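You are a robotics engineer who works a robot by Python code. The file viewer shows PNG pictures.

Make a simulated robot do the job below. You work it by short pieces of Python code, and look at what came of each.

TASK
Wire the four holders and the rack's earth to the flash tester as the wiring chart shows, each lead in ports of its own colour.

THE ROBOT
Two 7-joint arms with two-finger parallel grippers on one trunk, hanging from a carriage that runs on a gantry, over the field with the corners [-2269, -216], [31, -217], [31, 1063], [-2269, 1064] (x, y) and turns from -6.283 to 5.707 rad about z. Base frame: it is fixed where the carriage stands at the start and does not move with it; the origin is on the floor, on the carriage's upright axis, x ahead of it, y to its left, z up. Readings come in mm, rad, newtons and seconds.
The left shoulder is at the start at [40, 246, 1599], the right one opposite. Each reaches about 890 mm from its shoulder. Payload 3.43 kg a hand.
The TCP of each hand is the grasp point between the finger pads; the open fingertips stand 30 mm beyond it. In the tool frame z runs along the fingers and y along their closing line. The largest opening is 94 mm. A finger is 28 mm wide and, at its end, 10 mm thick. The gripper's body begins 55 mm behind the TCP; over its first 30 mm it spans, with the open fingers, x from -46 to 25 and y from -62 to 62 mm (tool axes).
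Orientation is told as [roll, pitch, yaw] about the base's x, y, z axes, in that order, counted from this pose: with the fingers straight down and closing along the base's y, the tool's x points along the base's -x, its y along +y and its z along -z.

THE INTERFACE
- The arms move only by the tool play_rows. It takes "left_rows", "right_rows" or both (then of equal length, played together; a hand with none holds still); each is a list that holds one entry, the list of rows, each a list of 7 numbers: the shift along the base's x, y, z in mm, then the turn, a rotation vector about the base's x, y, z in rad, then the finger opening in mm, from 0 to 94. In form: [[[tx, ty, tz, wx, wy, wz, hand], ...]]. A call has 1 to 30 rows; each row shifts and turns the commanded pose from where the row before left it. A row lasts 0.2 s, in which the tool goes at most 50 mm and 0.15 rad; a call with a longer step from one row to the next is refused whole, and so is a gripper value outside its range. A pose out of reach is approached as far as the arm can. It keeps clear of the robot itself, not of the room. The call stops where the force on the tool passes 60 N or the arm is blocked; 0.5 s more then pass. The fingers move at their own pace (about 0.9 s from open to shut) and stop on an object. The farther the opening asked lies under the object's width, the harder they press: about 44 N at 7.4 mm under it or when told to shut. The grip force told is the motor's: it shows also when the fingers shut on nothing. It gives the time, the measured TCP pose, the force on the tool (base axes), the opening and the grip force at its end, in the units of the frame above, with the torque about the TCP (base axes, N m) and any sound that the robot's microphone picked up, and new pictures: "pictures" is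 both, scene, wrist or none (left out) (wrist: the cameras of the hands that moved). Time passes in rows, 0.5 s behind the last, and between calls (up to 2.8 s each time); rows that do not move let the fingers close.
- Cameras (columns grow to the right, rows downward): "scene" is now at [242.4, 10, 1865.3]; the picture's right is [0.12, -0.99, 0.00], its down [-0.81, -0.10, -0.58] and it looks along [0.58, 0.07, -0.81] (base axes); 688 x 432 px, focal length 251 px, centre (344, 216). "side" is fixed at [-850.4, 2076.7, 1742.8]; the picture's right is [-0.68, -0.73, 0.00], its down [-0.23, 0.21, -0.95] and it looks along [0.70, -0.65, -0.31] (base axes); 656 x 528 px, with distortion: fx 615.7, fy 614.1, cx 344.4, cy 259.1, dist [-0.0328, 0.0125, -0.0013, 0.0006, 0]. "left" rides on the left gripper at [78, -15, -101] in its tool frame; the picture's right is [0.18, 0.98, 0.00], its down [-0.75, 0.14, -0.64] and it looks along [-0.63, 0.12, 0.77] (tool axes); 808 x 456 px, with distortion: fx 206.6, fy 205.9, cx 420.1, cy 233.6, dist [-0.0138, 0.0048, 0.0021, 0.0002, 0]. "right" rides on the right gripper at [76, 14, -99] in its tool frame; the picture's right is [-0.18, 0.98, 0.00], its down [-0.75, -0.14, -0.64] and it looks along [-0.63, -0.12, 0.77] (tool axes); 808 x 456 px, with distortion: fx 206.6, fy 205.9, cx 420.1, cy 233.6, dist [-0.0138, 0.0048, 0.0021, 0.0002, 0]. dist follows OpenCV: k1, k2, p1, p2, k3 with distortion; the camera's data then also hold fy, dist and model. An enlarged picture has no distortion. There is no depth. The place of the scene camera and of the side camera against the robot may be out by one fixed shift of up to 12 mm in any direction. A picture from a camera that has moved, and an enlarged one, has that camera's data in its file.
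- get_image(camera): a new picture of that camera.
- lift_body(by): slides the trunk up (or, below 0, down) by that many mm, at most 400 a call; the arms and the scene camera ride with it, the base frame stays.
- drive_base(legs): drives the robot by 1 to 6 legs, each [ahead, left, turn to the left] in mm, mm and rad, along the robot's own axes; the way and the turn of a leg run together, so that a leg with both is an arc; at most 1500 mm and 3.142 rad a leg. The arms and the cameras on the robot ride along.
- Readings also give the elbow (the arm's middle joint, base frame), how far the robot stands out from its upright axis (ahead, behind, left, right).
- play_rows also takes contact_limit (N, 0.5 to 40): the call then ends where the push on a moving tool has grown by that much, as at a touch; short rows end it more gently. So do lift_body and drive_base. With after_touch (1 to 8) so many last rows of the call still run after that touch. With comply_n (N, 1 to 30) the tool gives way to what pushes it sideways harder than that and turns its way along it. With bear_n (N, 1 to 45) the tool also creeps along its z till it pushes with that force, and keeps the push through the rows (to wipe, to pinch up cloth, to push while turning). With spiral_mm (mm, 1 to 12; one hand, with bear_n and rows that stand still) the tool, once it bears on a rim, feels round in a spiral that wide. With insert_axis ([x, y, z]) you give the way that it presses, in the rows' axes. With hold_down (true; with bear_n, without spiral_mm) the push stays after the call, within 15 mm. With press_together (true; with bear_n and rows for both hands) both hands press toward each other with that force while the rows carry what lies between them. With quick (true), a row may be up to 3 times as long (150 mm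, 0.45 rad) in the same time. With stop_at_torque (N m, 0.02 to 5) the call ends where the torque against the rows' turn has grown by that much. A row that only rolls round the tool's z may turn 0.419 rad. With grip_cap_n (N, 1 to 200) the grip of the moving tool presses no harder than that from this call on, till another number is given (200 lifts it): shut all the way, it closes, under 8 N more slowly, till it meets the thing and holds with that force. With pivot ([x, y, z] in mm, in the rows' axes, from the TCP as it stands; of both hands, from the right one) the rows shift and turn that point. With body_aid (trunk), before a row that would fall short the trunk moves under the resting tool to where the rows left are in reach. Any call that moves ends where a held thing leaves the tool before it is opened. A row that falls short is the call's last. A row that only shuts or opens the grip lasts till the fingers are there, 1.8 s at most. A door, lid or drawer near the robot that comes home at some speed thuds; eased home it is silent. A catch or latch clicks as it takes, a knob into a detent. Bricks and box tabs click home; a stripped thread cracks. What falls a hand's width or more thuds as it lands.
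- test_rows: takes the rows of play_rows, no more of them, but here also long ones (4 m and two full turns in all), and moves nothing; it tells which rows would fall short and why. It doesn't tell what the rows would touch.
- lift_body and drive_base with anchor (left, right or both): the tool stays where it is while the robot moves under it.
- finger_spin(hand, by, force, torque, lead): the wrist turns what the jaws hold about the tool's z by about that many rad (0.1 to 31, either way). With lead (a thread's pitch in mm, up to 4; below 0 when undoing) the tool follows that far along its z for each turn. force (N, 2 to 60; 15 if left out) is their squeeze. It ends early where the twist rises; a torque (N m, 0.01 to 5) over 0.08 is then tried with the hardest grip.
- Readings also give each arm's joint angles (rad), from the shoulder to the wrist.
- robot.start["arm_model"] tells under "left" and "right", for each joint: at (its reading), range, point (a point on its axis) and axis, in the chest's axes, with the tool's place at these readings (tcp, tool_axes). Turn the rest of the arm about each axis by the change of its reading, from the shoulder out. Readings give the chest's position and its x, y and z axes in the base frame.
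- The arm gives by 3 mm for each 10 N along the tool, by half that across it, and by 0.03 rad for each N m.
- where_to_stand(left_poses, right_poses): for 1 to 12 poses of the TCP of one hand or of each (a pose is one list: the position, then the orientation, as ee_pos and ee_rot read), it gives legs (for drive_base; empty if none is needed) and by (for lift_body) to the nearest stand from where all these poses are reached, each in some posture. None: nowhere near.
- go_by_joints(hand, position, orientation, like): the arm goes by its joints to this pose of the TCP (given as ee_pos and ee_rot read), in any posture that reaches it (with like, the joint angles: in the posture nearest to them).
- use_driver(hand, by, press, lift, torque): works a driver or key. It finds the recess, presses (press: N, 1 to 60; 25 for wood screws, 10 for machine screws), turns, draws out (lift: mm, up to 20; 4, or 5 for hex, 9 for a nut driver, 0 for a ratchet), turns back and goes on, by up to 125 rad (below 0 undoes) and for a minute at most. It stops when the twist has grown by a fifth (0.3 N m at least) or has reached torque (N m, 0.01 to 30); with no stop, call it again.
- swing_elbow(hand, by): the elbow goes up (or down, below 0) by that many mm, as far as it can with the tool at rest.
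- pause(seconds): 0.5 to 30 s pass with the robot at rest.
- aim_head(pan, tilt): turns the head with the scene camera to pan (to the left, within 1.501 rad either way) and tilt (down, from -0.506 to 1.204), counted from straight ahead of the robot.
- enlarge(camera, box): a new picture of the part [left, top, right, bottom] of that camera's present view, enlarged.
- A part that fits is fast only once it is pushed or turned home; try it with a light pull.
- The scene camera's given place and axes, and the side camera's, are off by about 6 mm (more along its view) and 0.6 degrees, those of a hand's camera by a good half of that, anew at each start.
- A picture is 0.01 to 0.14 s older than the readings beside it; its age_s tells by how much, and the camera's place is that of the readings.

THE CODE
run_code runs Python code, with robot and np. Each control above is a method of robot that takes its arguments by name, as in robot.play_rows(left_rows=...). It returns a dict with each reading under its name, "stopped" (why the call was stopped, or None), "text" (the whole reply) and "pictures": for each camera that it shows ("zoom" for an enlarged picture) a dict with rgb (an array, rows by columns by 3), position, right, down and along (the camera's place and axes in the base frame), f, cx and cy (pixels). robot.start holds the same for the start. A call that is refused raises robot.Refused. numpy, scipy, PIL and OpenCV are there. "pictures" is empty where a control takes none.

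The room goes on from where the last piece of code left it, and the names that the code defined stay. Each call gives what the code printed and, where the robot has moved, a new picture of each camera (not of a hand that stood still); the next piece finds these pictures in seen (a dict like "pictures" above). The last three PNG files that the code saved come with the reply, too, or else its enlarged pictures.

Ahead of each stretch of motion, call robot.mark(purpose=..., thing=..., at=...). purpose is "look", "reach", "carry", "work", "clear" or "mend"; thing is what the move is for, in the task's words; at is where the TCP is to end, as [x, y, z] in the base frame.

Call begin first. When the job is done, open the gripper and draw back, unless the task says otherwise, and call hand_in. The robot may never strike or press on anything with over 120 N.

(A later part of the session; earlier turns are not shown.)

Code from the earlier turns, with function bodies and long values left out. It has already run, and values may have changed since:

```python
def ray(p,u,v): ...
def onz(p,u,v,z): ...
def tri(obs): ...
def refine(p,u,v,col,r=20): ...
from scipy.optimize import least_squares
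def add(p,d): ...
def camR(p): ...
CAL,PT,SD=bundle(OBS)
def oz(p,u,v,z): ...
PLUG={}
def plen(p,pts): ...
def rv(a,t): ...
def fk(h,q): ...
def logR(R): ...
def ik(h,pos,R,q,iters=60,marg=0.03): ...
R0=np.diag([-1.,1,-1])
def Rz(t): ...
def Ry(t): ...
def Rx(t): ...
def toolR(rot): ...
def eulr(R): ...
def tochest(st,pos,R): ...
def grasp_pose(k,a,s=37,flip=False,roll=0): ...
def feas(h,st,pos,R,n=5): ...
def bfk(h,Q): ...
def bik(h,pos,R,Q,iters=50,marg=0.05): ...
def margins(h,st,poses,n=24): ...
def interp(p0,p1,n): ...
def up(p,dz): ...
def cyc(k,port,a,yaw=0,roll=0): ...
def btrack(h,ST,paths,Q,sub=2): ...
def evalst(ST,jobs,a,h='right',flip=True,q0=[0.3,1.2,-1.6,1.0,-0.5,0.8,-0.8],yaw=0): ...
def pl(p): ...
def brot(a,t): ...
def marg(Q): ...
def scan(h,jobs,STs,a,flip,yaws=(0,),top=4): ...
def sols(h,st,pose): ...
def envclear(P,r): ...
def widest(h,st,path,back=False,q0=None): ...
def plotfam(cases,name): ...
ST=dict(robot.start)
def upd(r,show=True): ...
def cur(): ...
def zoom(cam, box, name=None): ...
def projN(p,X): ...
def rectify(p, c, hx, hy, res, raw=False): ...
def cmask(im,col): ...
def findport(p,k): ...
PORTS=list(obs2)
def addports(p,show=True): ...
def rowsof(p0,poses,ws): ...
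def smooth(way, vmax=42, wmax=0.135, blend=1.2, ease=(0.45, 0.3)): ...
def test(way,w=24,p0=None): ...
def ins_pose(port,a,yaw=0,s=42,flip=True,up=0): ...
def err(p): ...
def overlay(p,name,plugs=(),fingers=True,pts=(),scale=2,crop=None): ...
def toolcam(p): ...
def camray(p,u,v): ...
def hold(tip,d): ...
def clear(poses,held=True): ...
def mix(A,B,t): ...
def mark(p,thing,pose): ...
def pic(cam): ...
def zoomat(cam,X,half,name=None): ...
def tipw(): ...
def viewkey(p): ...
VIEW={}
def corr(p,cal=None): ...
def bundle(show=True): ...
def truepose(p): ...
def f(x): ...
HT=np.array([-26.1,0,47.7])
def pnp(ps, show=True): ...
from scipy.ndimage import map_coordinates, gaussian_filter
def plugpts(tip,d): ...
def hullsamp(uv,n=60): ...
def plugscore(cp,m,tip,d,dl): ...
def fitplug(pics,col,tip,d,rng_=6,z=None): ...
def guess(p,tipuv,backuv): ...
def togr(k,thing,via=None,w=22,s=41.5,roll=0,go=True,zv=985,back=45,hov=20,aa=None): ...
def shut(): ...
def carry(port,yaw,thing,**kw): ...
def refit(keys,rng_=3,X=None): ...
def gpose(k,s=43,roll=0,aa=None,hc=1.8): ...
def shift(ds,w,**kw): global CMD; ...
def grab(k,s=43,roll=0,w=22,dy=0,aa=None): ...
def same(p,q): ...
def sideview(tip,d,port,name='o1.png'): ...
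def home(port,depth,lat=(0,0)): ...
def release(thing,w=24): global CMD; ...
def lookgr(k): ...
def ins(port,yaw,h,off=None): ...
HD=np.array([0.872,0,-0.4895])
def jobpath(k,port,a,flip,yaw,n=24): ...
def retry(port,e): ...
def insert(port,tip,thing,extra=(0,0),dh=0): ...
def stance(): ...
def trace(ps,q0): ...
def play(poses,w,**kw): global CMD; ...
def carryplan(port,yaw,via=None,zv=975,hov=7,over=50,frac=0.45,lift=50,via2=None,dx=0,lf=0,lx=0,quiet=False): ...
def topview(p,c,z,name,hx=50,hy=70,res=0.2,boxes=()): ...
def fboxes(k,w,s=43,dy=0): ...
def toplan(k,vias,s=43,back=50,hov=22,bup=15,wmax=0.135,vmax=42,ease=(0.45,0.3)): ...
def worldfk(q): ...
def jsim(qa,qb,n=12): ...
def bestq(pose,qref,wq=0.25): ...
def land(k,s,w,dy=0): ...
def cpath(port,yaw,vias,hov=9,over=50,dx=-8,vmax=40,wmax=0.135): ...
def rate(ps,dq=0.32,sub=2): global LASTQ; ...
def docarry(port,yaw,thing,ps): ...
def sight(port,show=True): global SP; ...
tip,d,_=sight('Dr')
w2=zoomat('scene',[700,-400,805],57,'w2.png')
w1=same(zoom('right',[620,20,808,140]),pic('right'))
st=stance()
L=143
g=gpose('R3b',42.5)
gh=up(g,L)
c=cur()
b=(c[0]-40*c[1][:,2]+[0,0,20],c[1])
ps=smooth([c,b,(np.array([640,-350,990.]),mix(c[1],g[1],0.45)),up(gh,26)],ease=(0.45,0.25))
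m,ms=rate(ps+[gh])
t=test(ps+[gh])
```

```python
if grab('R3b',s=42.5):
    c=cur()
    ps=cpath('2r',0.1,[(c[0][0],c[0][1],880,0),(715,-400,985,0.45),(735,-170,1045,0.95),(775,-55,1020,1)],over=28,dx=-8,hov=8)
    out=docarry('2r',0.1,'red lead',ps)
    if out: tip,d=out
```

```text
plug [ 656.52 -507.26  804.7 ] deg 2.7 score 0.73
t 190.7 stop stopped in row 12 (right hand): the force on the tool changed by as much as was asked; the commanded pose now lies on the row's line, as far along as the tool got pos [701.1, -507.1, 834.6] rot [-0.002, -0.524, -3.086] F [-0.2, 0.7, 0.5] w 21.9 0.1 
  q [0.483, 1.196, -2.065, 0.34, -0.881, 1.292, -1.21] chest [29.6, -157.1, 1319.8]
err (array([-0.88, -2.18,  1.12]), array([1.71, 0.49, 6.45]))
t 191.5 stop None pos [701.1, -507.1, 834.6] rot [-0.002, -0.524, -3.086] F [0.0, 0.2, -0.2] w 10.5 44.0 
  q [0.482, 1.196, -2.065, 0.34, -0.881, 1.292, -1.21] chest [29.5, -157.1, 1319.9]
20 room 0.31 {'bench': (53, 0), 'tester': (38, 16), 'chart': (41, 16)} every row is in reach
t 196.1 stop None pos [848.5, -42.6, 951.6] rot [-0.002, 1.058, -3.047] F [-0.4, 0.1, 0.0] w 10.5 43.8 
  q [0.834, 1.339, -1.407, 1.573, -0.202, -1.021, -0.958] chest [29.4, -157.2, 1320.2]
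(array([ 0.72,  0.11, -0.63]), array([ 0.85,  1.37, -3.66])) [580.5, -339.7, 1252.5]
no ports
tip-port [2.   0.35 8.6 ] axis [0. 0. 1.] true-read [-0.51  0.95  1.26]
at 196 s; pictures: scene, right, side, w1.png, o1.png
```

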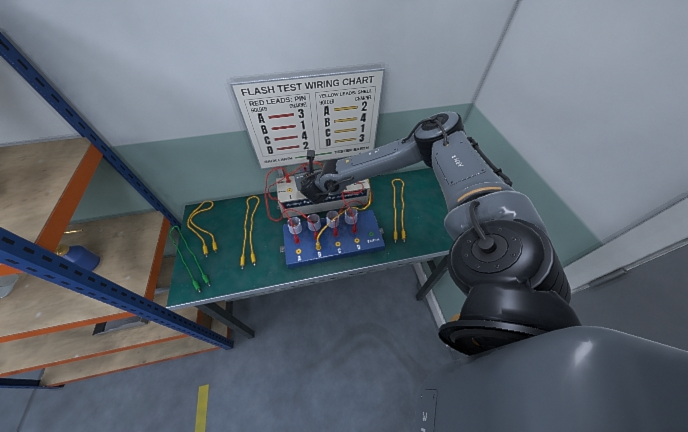

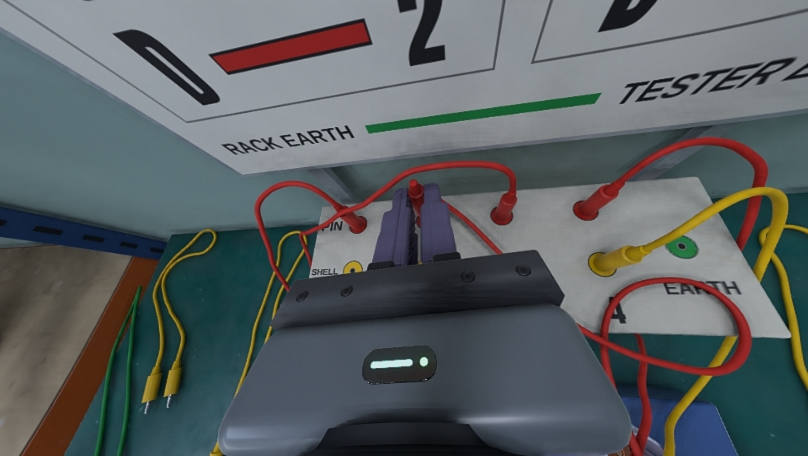

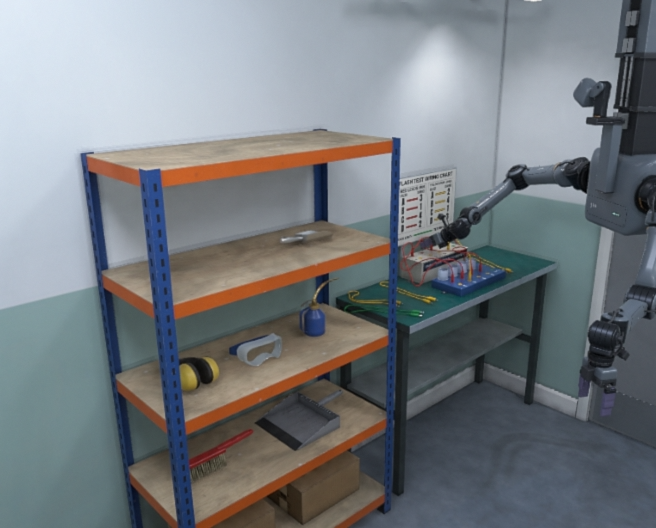

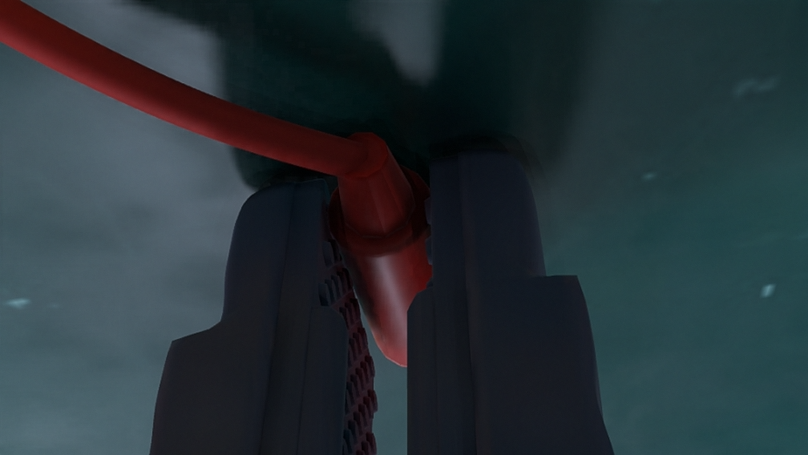

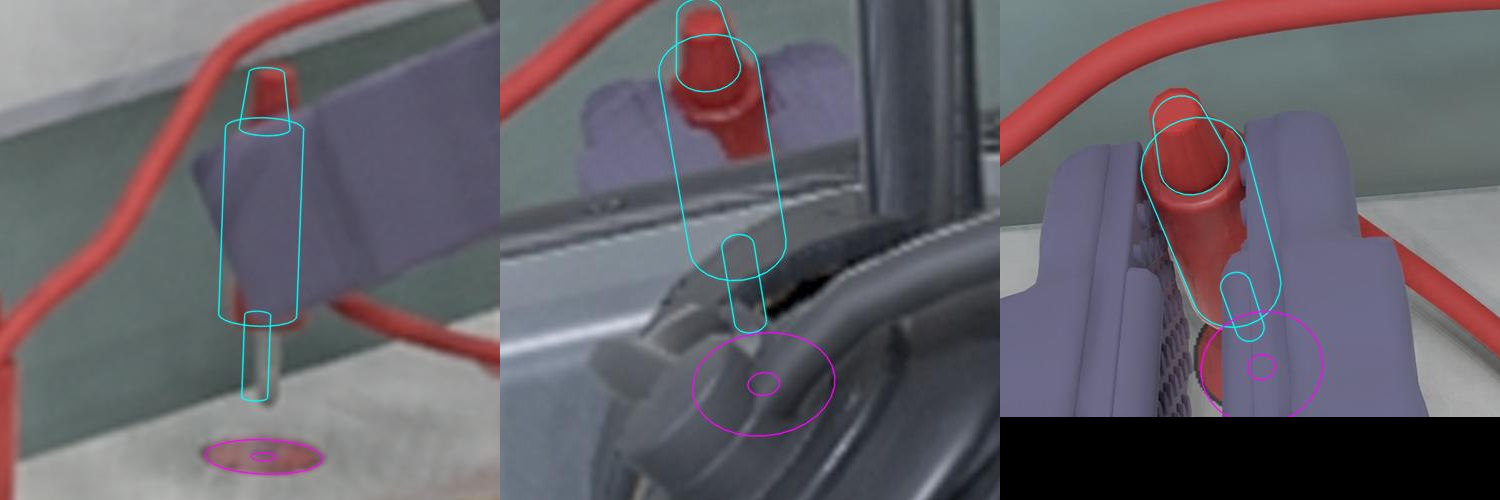

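```python
def findring(p,k):
    res=0.2; im,X=rectify(p,PT[k],20,20,res); m=gaussian_filter(cmask(im,k[1]),1.0); c0=100.
    th=np.linspace(0,2*np.pi,90,endpoint=False); U=np.c_[np.cos(th),np.sin(th)]
    g=lambda P: map_coordinates(m,[P[...,0],P[...,1]],order=1)
    off=np.arange(-35,36,2.5); Cc=np.stack(np.meshgrid(c0+off,c0+off,indexing='ij'),-1).reshape(-1,2)
    sc=np.clip(g(Cc[:,None]+U*8.2/res)-g(Cc[:,None]+U*10.4/res),0,1).mean(1); c=Cc[sc.argmax()]
    if sc.max()<0.4: return None
    rr=np.arange(7.6,11.0,0.05)
    for it in range(2):
        prof=g(c+U[:,None]*rr[None,:,None]/res); ok=(prof[:,:6].min(1)>0.75)&(prof[:,-6:].max(1)<0.2)
        if ok.sum()<36: return None
        redge=rr[0]+(prof[ok]>0.5).sum(1)*0.05; E=c+U[ok]*redge[:,None]/res
        s=least_squares(lambda x:np.r_[np.linalg.norm(E-x[:2],axis=1)*res-x[2],(x[2]-9.25)*1.5],np.r_[c,9.25],loss='cauchy',f_scale=0.2); c=s.x[:2]
    rms=np.sqrt(np.median(s.fun**2))
    if rms>0.2 or not 8.7<s.x[2]<9.8: return None
    return PT[k]+np.array([(c0-c[0])*res,(c0-c[1])*res,0]),s.x[2],ok.sum(),rms
def pnp(ps,show=True):
    key=viewkey(ps[0]); VIEW.pop(key,None); sc=np.array([1,1,1,1e-3,1e-3,1e-3])
    for it in range(2):
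        ob=[]
        for p in ps:
            cp=corr(p)
            for k in PORTS:
                if (PT[k]-cp['position'])@cp['along']<30 or k in [o[1] for o in ob]: continue
                u,v=projN(cp,PT[k])
                if not(5<u<p['rgb'].shape[1]-5 and 5<v<p['rgb'].shape[0]-5): continue
                o=findring(p,k)
                if o is not None: ob.append((p,k,projN(cp,o[0]),0.5 if o[2]>75 else 1.0))
        if not ob: print('no ports'); return []
        def f(x):
            VIEW[key]=x*sc
            return np.r_[np.concatenate([(projN(corr(p),PT[k])-uv)/s_ for p,k,uv,s_ in ob]),(x[:3]-[1.1,2.1,0])/1.2,(x[3:]-[-1,0,-0.5])/2.5]
        s=least_squares(f,np.array([1.1,2.1,0.1,-1,0.1,-0.5]),diff_step=1e-2,loss='soft_l1',f_scale=2); VIEW[key]=s.x*sc
    if show: print('pnp',[o[1] for o in ob],s.x,'rms',np.sqrt(np.mean(s.fun[:-6]**2)))
    return ob
tip,d,_=sight('2r'); sideview(tip,d,'2r')
w3=zoomat('side',[830,-110,920],55,'w3.png')
```

```text
pnp ['4y', 'Tg', '3r', '4r', '1y', '1r'] [ 0.63  2.09  0.94 -1.1  -1.34 -1.68] rms 0.17868761760120394
tip-port [0.36 0.05 7.16] axis [ 0. -0.  1.] true-read [-2.1   0.57 -0.16]
at 196 s; pictures: o1.png, w3.png
```

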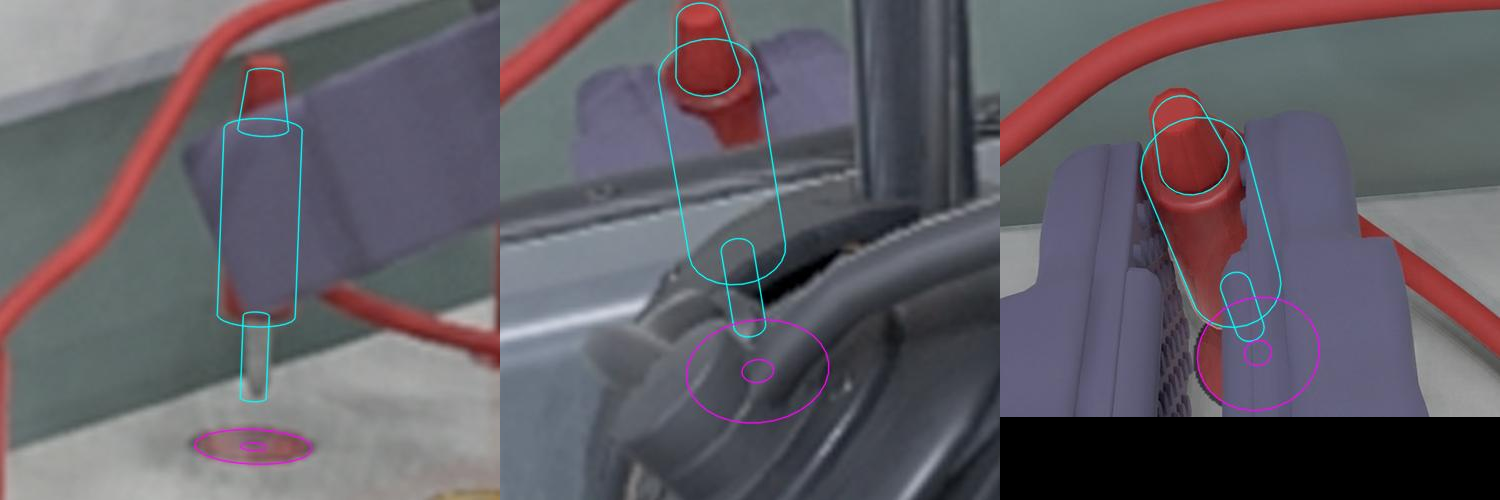

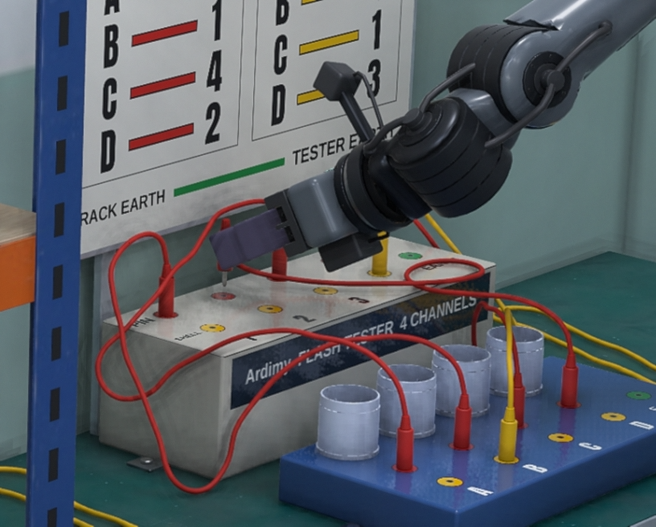

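```python
res=insert('2r',tip,'red lead',dh=0.5)
w2=zoomat('scene',[660,-360,805],57,'w2.png')
```

```text
t 199.0 stop None pos [848.0, -41.9, 936.4] rot [0.006, 1.064, -3.042] F [0.8, -2.5, 5.1] w 10.5 44.0 
  q [0.82, 1.307, -1.429, 1.536, -0.15, -1.021, -0.979] chest [29.9, -157.4, 1320.3]
depth 7.5
t 200.7 stop None pos [848.2, -41.8, 930.0] rot [-0.005, 1.074, -3.054] F [-5.4, -3.6, 17.7] w 10.5 43.9 
  q [0.812, 1.295, -1.447, 1.524, -0.103, -1.025, -0.993] chest [29.6, -157.9, 1321.0]
heard snap
pnp ['4y', 'Tg', '3r', '4r', '1y', '1r'] [ 0.44  1.15 -0.03 -0.59 -0.97 -2.12] rms 0.1728448587439056
tip-port [  1.02   0.2  -14.69] axis [-0.01 -0.    1.  ] true-read [-1.9  -0.07 -0.89]
at 201 s; pictures: scene, right, side, o1.png, w2.png
```

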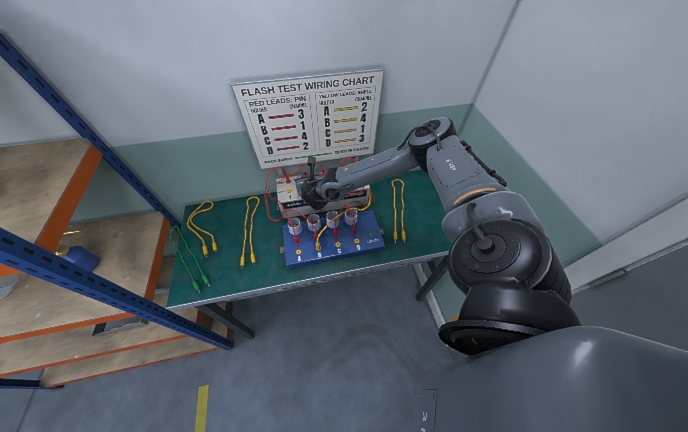

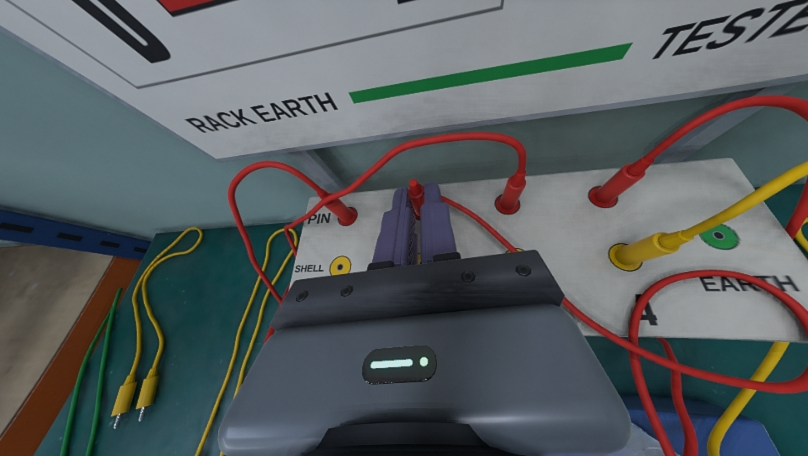

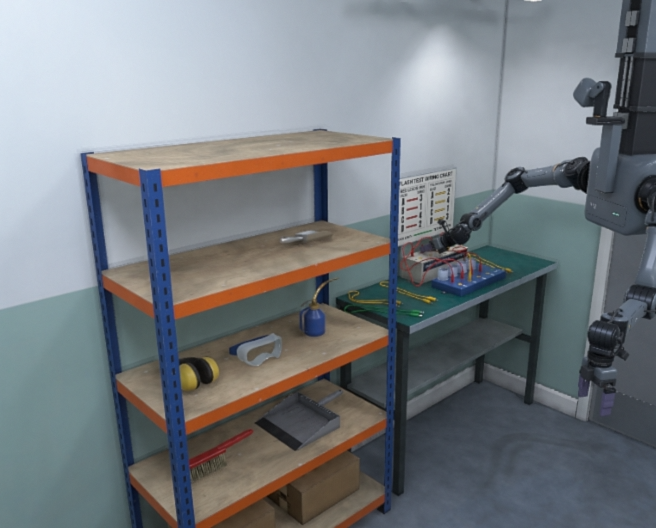

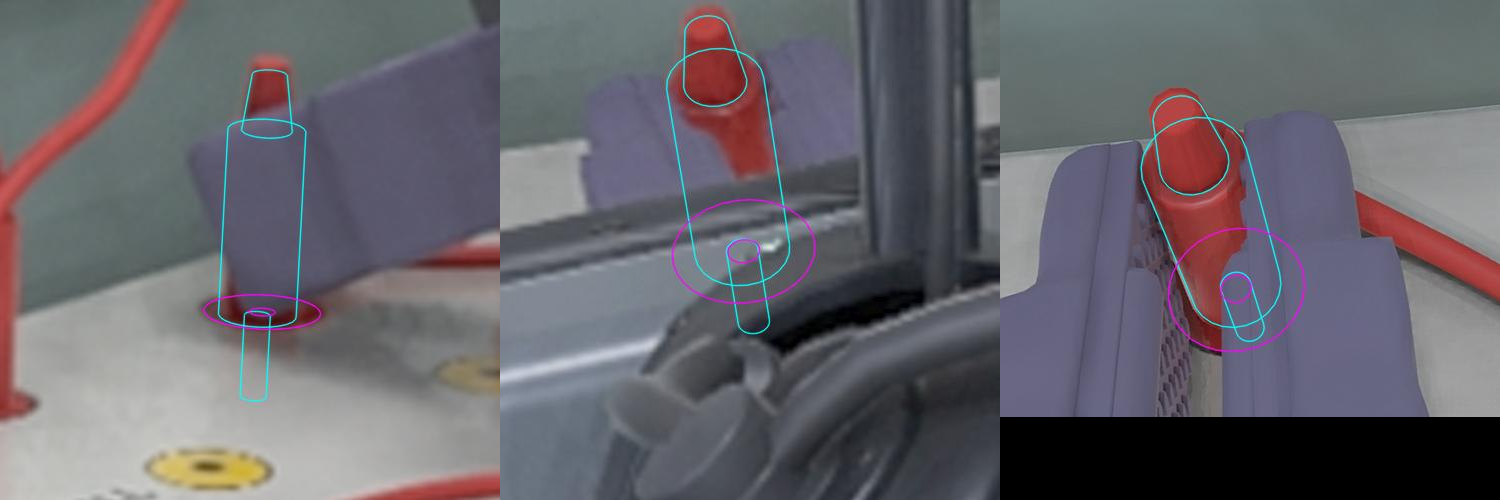

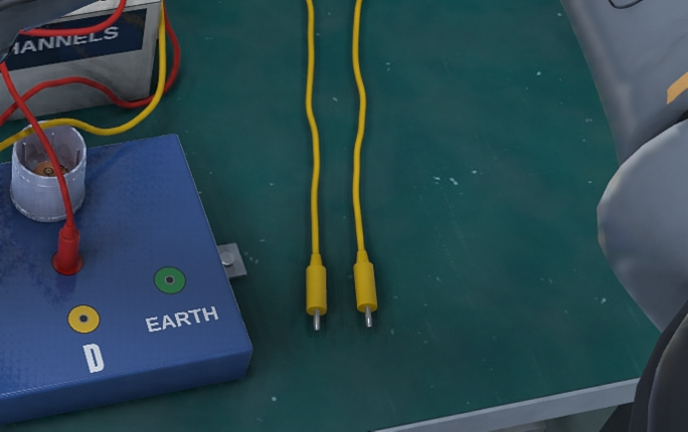

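```python
r=release('red lead')
zoom('right',[365,150,585,274],'w1.png')
for k in ('Y3a','Y3b'): print(k,PLUG[k][0],end=' '); PLUG[k]=fitplug([w2],k[0].lower(),*PLUG[k],6)
st=stance()
for z in (1320,1390,1460):
    s_=(st[0],st[1],z,st[3]); print(z,[ (lambda Q: float(marg(Q).max().round(2)) if len(Q) else None)(sols('right',s_,p)[0]) for p in (gpose('Y3a'),gpose('Y3b'),ins('3y',0.1,-14),ins('Dy',-0.2,-14))])
```

```text
t 201.8 stop None pos [847.7, -40.6, 928.3] rot [-0.001, 1.06, -3.047] F [-0.2, 0.4, 1.2] w 24.5 0.1 
  q [0.81, 1.299, -1.436, 1.525, -0.131, -1.014, -0.981] chest [29.7, -156.8, 1321.4]
Y3a [ 584.89 -316.24  804.7 ] plug [ 584.84 -316.06  804.7 ] deg -18.7 score 0.66
Y3b [ 574.72 -346.4   804.7 ] plug [ 580.2  -347.67  804.7 ] deg -15.1 score 0.64
1320 [0.78, 0.81, 0.76, 0.23]
1390 [0.82, 0.79, 0.95, 0.3]
1460 [0.78, 0.75, 1.08, 0.4]
at 202 s; pictures: scene, right, side, w1.png
```

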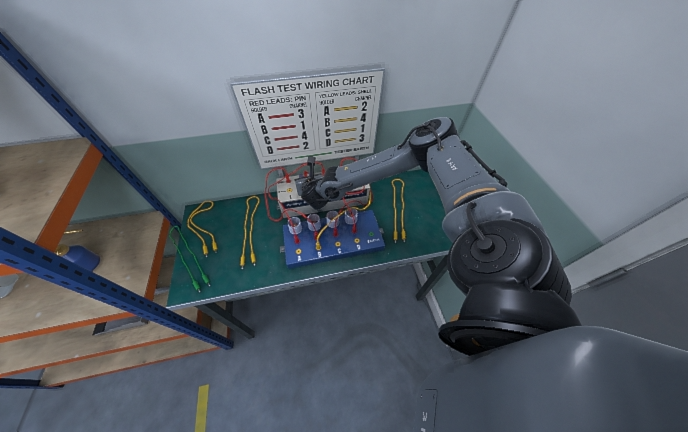

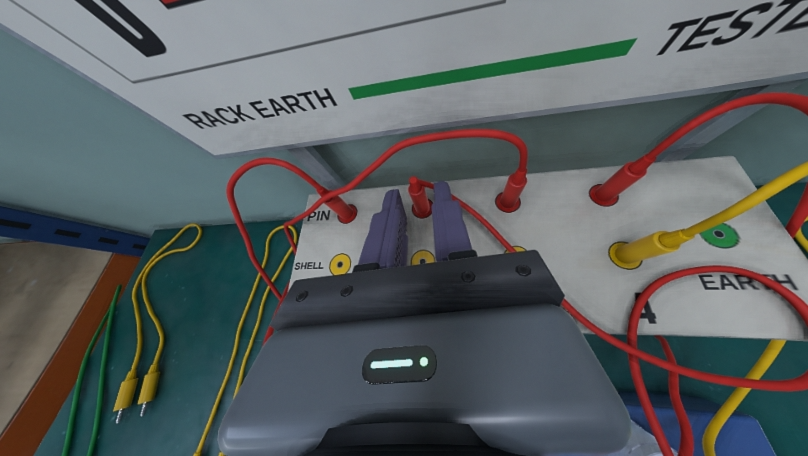

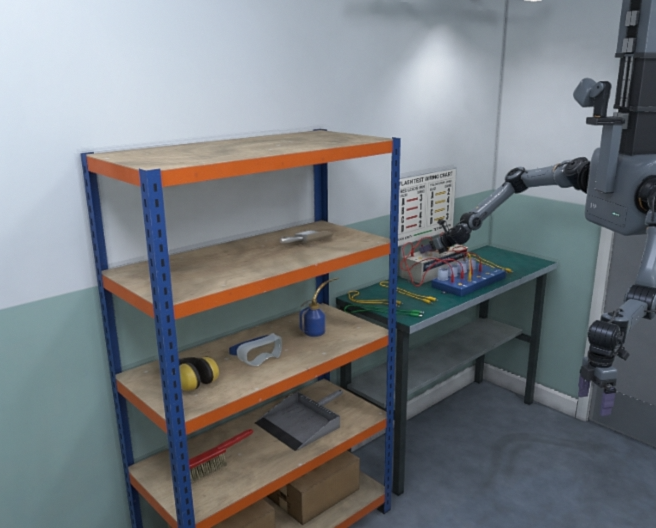

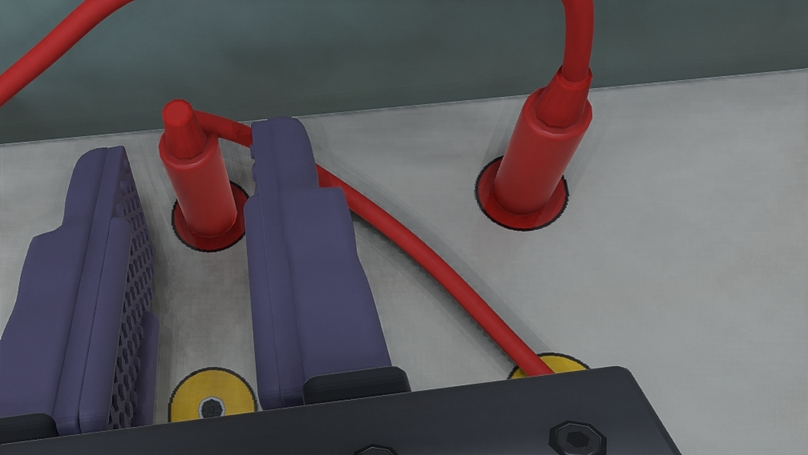

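```python
g=gpose('Y3b',42.5); c=cur(); b=(c[0]-60*c[1][:,2]+[0,0,8],c[1])
mark('clear','red lead',b); r=play(smooth([c,b],ease=(0.5,0.5)),24)
mark('reach','yellow lead',g); r=upd(robot.lift_body(by=125)); CMD=None
w0=zoom('right',[380,150,620,290],'w0.png')
c=cur(); ps=smooth([c,(np.array([690,-250,1050.]),mix(c[1],g[1],0.5)),up(g,90),up(g,22)],ease=(0.45,0.25)); m,ms=rate(ps+[g]); t=test(ps+[g]); print(len(ps),m,ms[::2],t,clear(ps[1:],False))
if t=='every row is in reach' and m>0.1:
    r=play(ps,22); print(err(ps[-1]),ST['right_elbow']); A,B=lookgr('Y3b')
    w3=zoomat('scene',[820,-110,900],57,'w3.png')
```

```text
t 202.8 stop None pos [796.4, -48.2, 966.1] rot [-0.003, 1.06, -3.049] F [0.0, 0.7, -0.6] w 24.5 0.0 
  q [0.792, 1.407, -1.379, 1.784, -0.258, -1.159, -0.881] chest [29.6, -156.8, 1321.4]
t 204.8 stop None pos [794.3, -48.6, 1090.5] rot [-0.001, 1.06, -3.049] F [0.7, -0.1, 0.1] w 24.5 0.0 
  q [0.82, 1.407, -1.408, 1.784, -0.265, -1.157, -0.871] chest [28.8, -157.6, 1444.9]
16 0.54 [0.72, 0.67, 0.62, 0.59, 0.56, 0.54, 0.56, 0.61, 0.68, 0.76, 0.82, 0.88, 0.7, 0.77, 0.8, 0.83, 0.84] every row is in reach {'bench': (25, 14)}
t 208.4 stop None pos [622.5, -358.4, 855.5] rot [-0.004, -0.523, 2.882] F [0.5, -0.5, -0.7] w 21.8 0.0 
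  q [0.41, 1.312, -1.658, 0.993, -0.588, 0.792, -0.485] chest [28.8, -157.5, 1445.0]
(array([-1.52,  1.07,  0.02]), array([ 3.19, -1.47,  1.39])) [558.9, -368.9, 1336.5]
hand plug [ 581.66 -346.9   804.7 ] deg -15.3 score 0.73
scene plug [ 580.37 -347.24  804.7 ] deg -16.6 score 0.51
at 208 s; pictures: scene, right, left, side, w0.png, o1.png, w3.png
```

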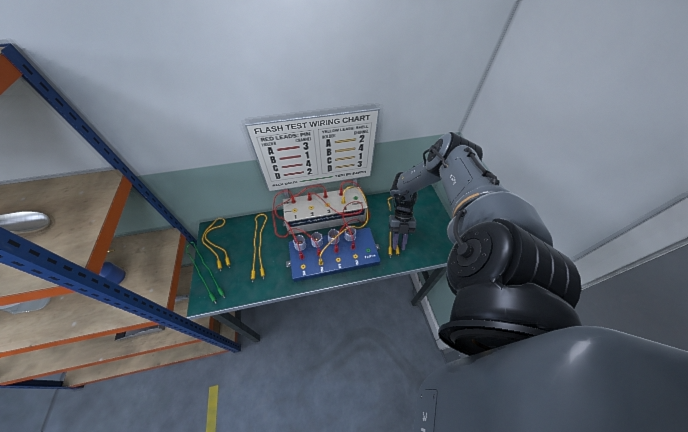

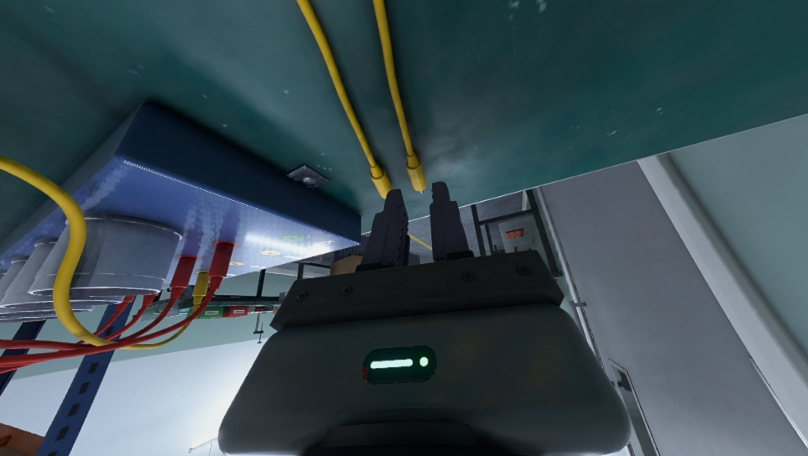

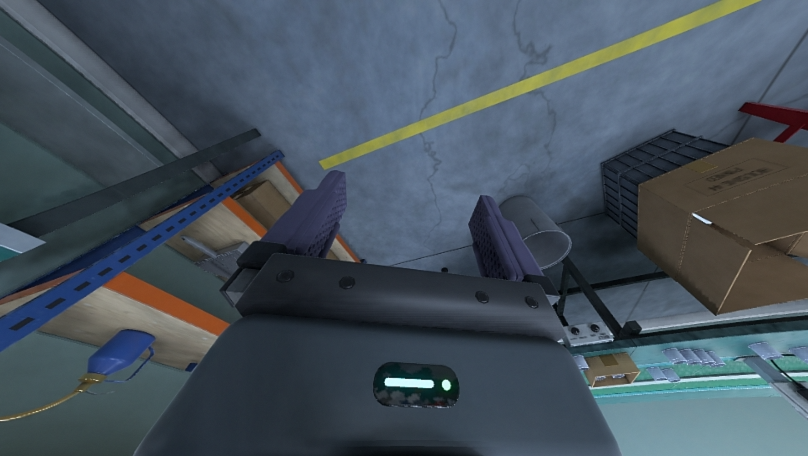

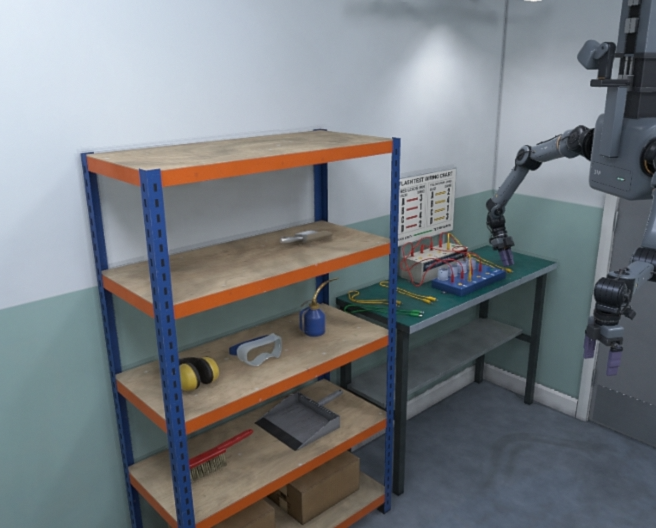

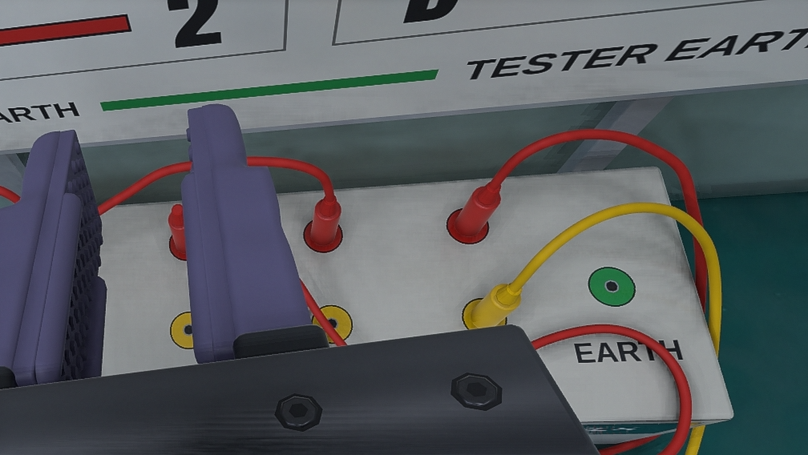

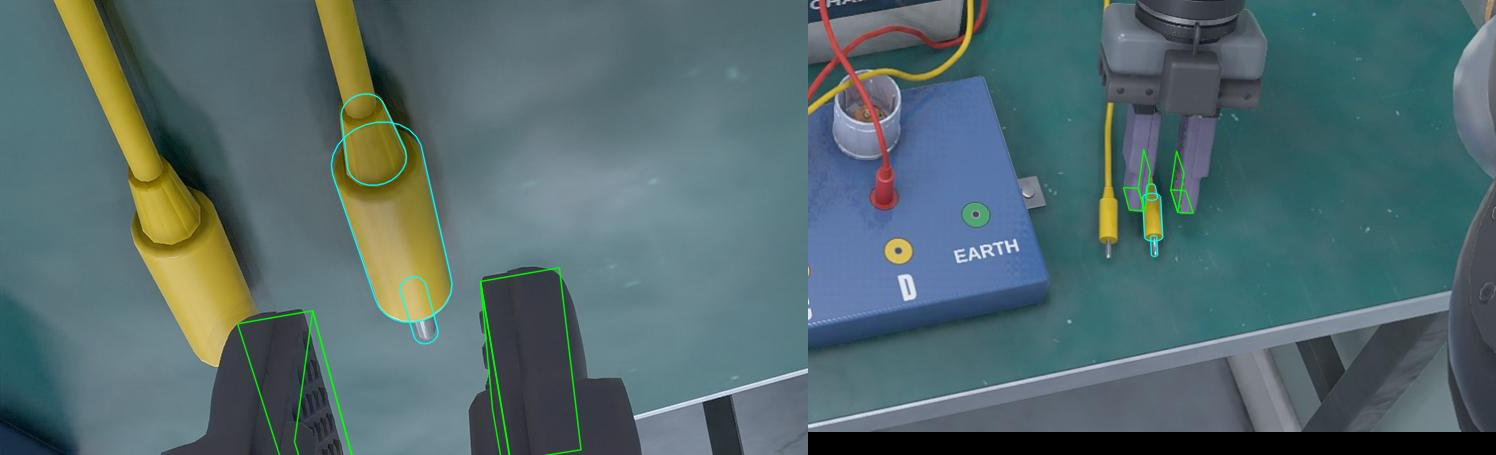

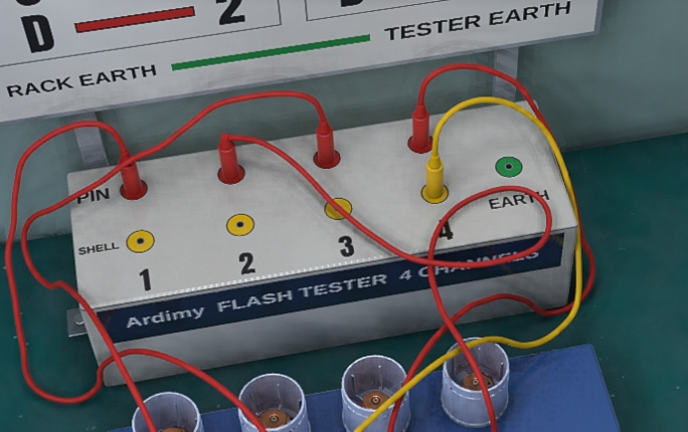

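```python
w4=zoomat('side',[825,-110,905],55,'w4.png')
def cordline(p,k,z,col='r',hw=30):
    im,X=rectify(p,np.r_[PT[k][:2],z],hw,hw,0.25); m=cmask(im,col)>0.6
    P=X[m][:,:2]-PT[k][:2]; P=P[np.linalg.norm(P,axis=1)<22]; c=P.mean(0); u=np.linalg.svd(P-c,full_matrices=False)[2][0]; n=np.array([u[1],-u[0]]); n*=np.sign(n[0])
    return n,c@n,im
ims=[]
for z in (900,904,908,912):
    o=[cordline(p,'3y',z) for p in (w3,w4)]; print(z,[(x[0],round(x[1],1)) for x in o])
```

```text
900 [(array([ 0.5 , -0.87]), np.float64(-0.4)), (array([0.93, 0.37]), np.float64(-2.5))]
904 [(array([ 0.49, -0.87]), np.float64(-2.2)), (array([ 0.17, -0.99]), np.float64(12.9))]
908 [(array([ 0.48, -0.88]), np.float64(-4.0)), (array([ 0.15, -0.99]), np.float64(2.2))]
912 [(array([ 0.47, -0.88]), np.float64(-5.8)), (array([ 0.1, -1. ]), np.float64(-9.0))]
at 208 s; pictures: w4.png
```

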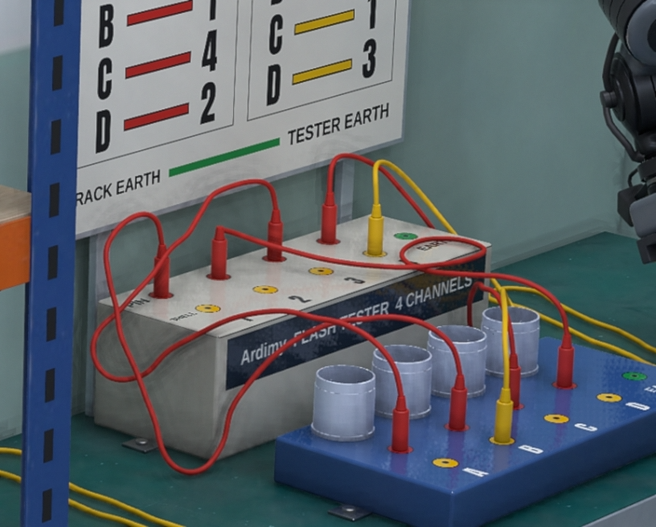

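```python
def tippose(p,yaw):
    ang=np.arctan2(HD[0],-HD[2]); R=Rz(yaw)@Ry(-ang)@R0@Rz(np.pi)
    return np.array(p,float)+[1.8,-0.4,0.6]-R@HT,R
if grab('Y3b',s=43):
    c=cur(); e=tippose([820,-133,898+6],0.05)
    ps=smooth([c,up(c,50),(np.array([680,-320,985.]),mix(c[1],e[1],0.5)),(np.array([755,-170,1035.]),mix(c[1],e[1],0.95)),up(e,55),e],vmax=40)
    m,ms=rate(ps); t=test(ps+[tippose([815,-80,903],0.05),ins('3y',0.05,-18)],0); print(len(ps),m,t,clear(ps[1:-2]))
    if t=='every row is in reach' and m>0.1:
        mark('carry','yellow lead',ins('3y',0.05,-14)); play(ps,0)
        tip,d,_=sight('3y'); sideview(tip,d,'3y'); w4=zoomat('side',[825,-110,905],55,'w4.png')
```

```text
plug [ 581.64 -346.87  804.7 ] deg -15.3 score 0.73
t 211.1 stop stopped in row 11 (right hand): the force on the tool changed by as much as was asked; the commanded pose now lies on the row's line, as far along as the tool got pos [626.0, -360.2, 833.0] rot [-0.001, -0.522, 2.873] F [-0.4, 0.3, 0.3] w 21.8 0.0 
  q [0.391, 1.218, -1.672, 0.848, -0.565, 0.85, -0.485] chest [28.8, -157.5, 1444.9]
err (array([ 1.12, -0.95, -0.48]), array([ 0.41, -1.77, -3.73]))
t 211.8 stop None pos [626.3, -362.2, 833.5] rot [-0.001, -0.522, 2.873] F [0.9, -0.1, 0.2] w 10.4 43.6 
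  q [0.387, 1.218, -1.672, 0.848, -0.564, 0.85, -0.485] chest [28.8, -157.5, 1445.0]
17 0.56 every row is in reach {'bench': (53, 0), 'tester': (42, 13)}
t 215.6 stop None pos [792.9, -131.5, 950.7] rot [0.006, 1.056, -3.087] F [0.2, 0.2, -0.1] w 10.3 43.8 
  q [0.501, 1.267, -1.504, 1.499, 0.304, -1.038, -1.054] chest [28.8, -157.4, 1445.0]
pnp ['4y', 'Tg', '4r', '1y', '2y', '1r', '2r', '3r'] [ 0.73  1.91  0.32 -0.98 -1.02 -1.15] rms 0.20291395255279657
tip-port [ -9.49 -23.18   5.54] axis [0. 0. 1.] true-read [-2.38 -0.32 -0.85]
at 216 s; pictures: scene, right, side, w1.png, o1.png, w4.png
```

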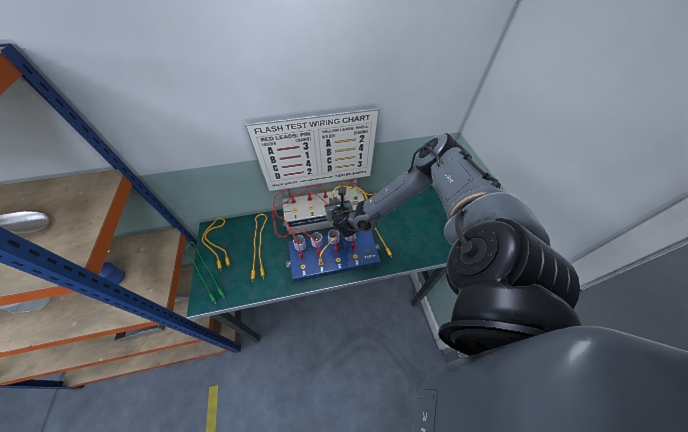

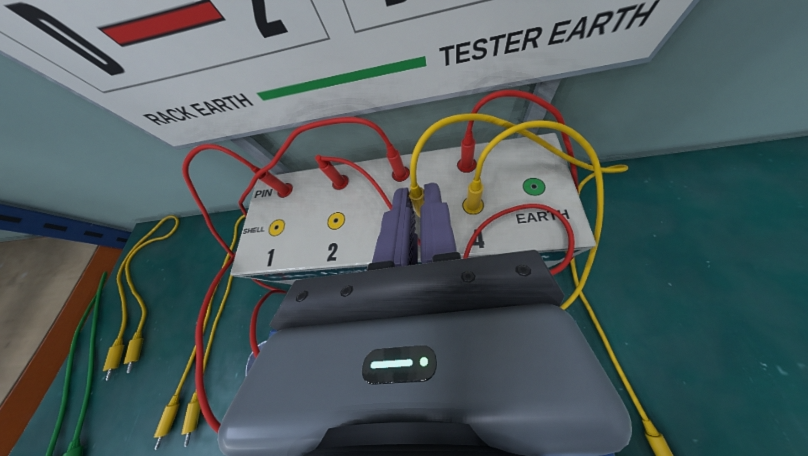

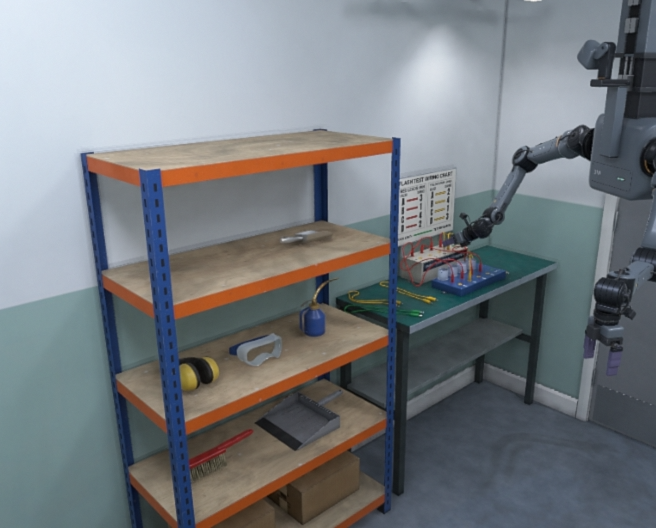

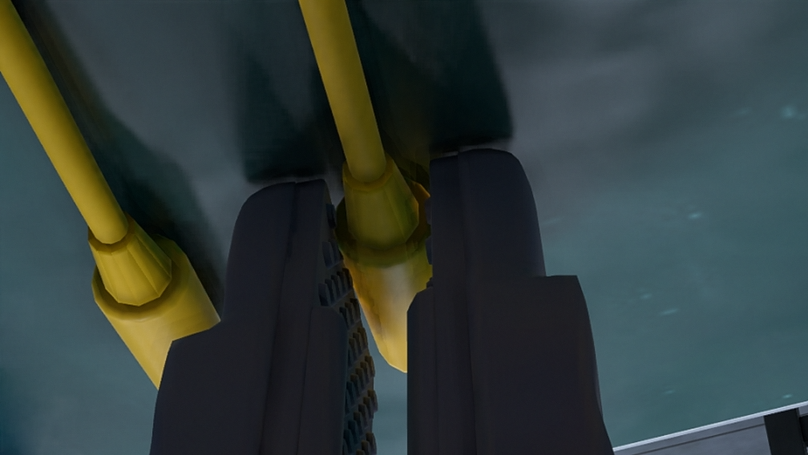

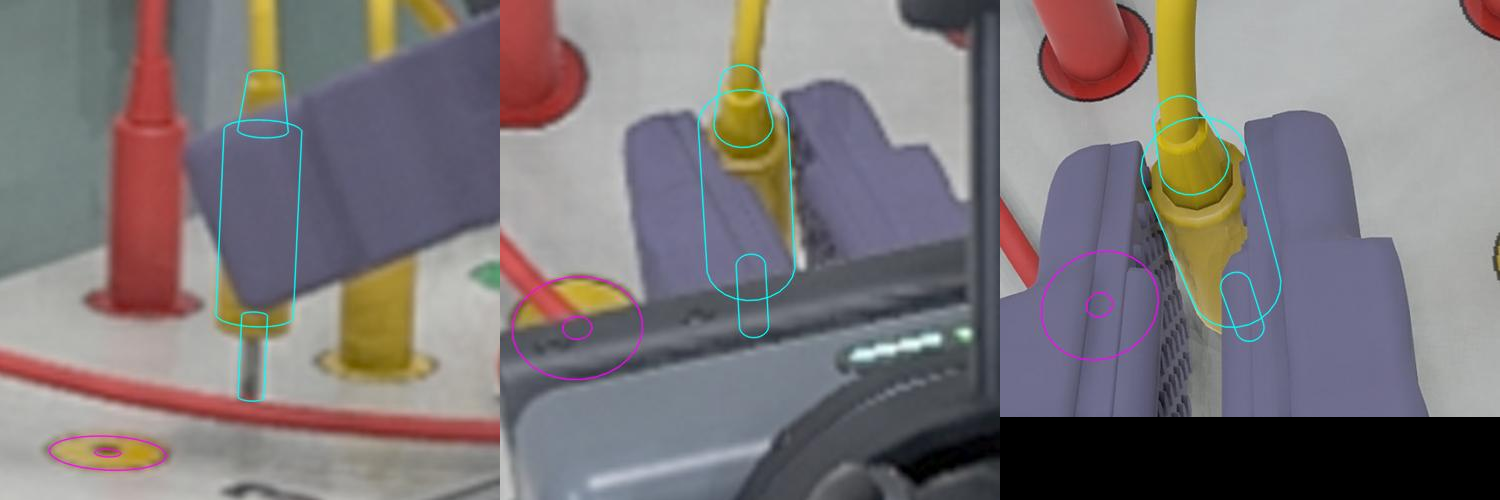

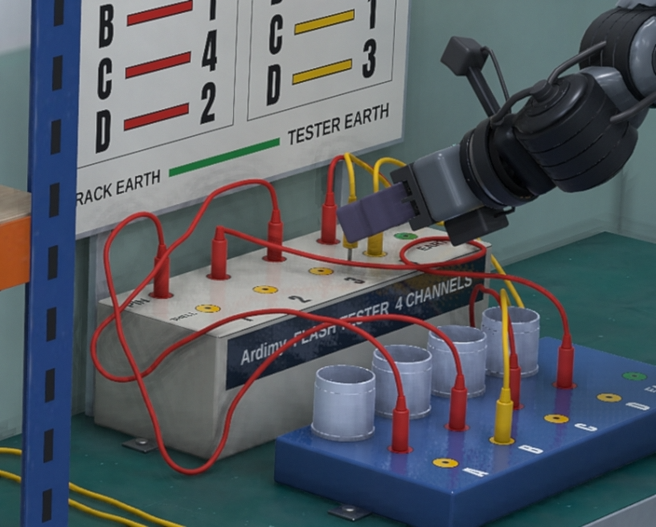

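```python
mark('work','yellow lead',ins('3y',0.05,5))
e=PT['3y']-tip
ds=[(0,3,0)]+[(-0.4,5,0)]*9+[(0,3,0)]
s_=np.sum(ds,0); back=np.r_[e[:2],2.5]-s_
ds+=[back*f for f in (0.12,0.19,0.19,0.19,0.19,0.12)]
r=shift(ds,0,contact_limit=6)
tip,d,_=sight('3y'); sideview(tip,d,'3y'); w4=zoomat('side',[825,-110,905],55,'w4.png')
```

```text
t 220.4 stop None pos [802.7, -111.6, 952.8] rot [0.006, 1.056, -3.085] F [0.1, -0.5, -0.4] w 10.3 43.8 
  q [0.52, 1.234, -1.459, 1.461, 0.243, -1.033, -1.058] chest [28.8, -157.6, 1445.0]
pnp ['4y', 'Tg', '3r', '4r', '1y', '2y', '1r', '2r'] [ 0.73  1.7   0.34 -0.77 -1.31 -0.64] rms 0.2145604848484974
tip-port [-0.15 -2.28  7.96] axis [0. 0. 1.] true-read [-2.76  0.7  -0.49]
at 220 s; pictures: scene, right, side, o1.png, w4.png
```

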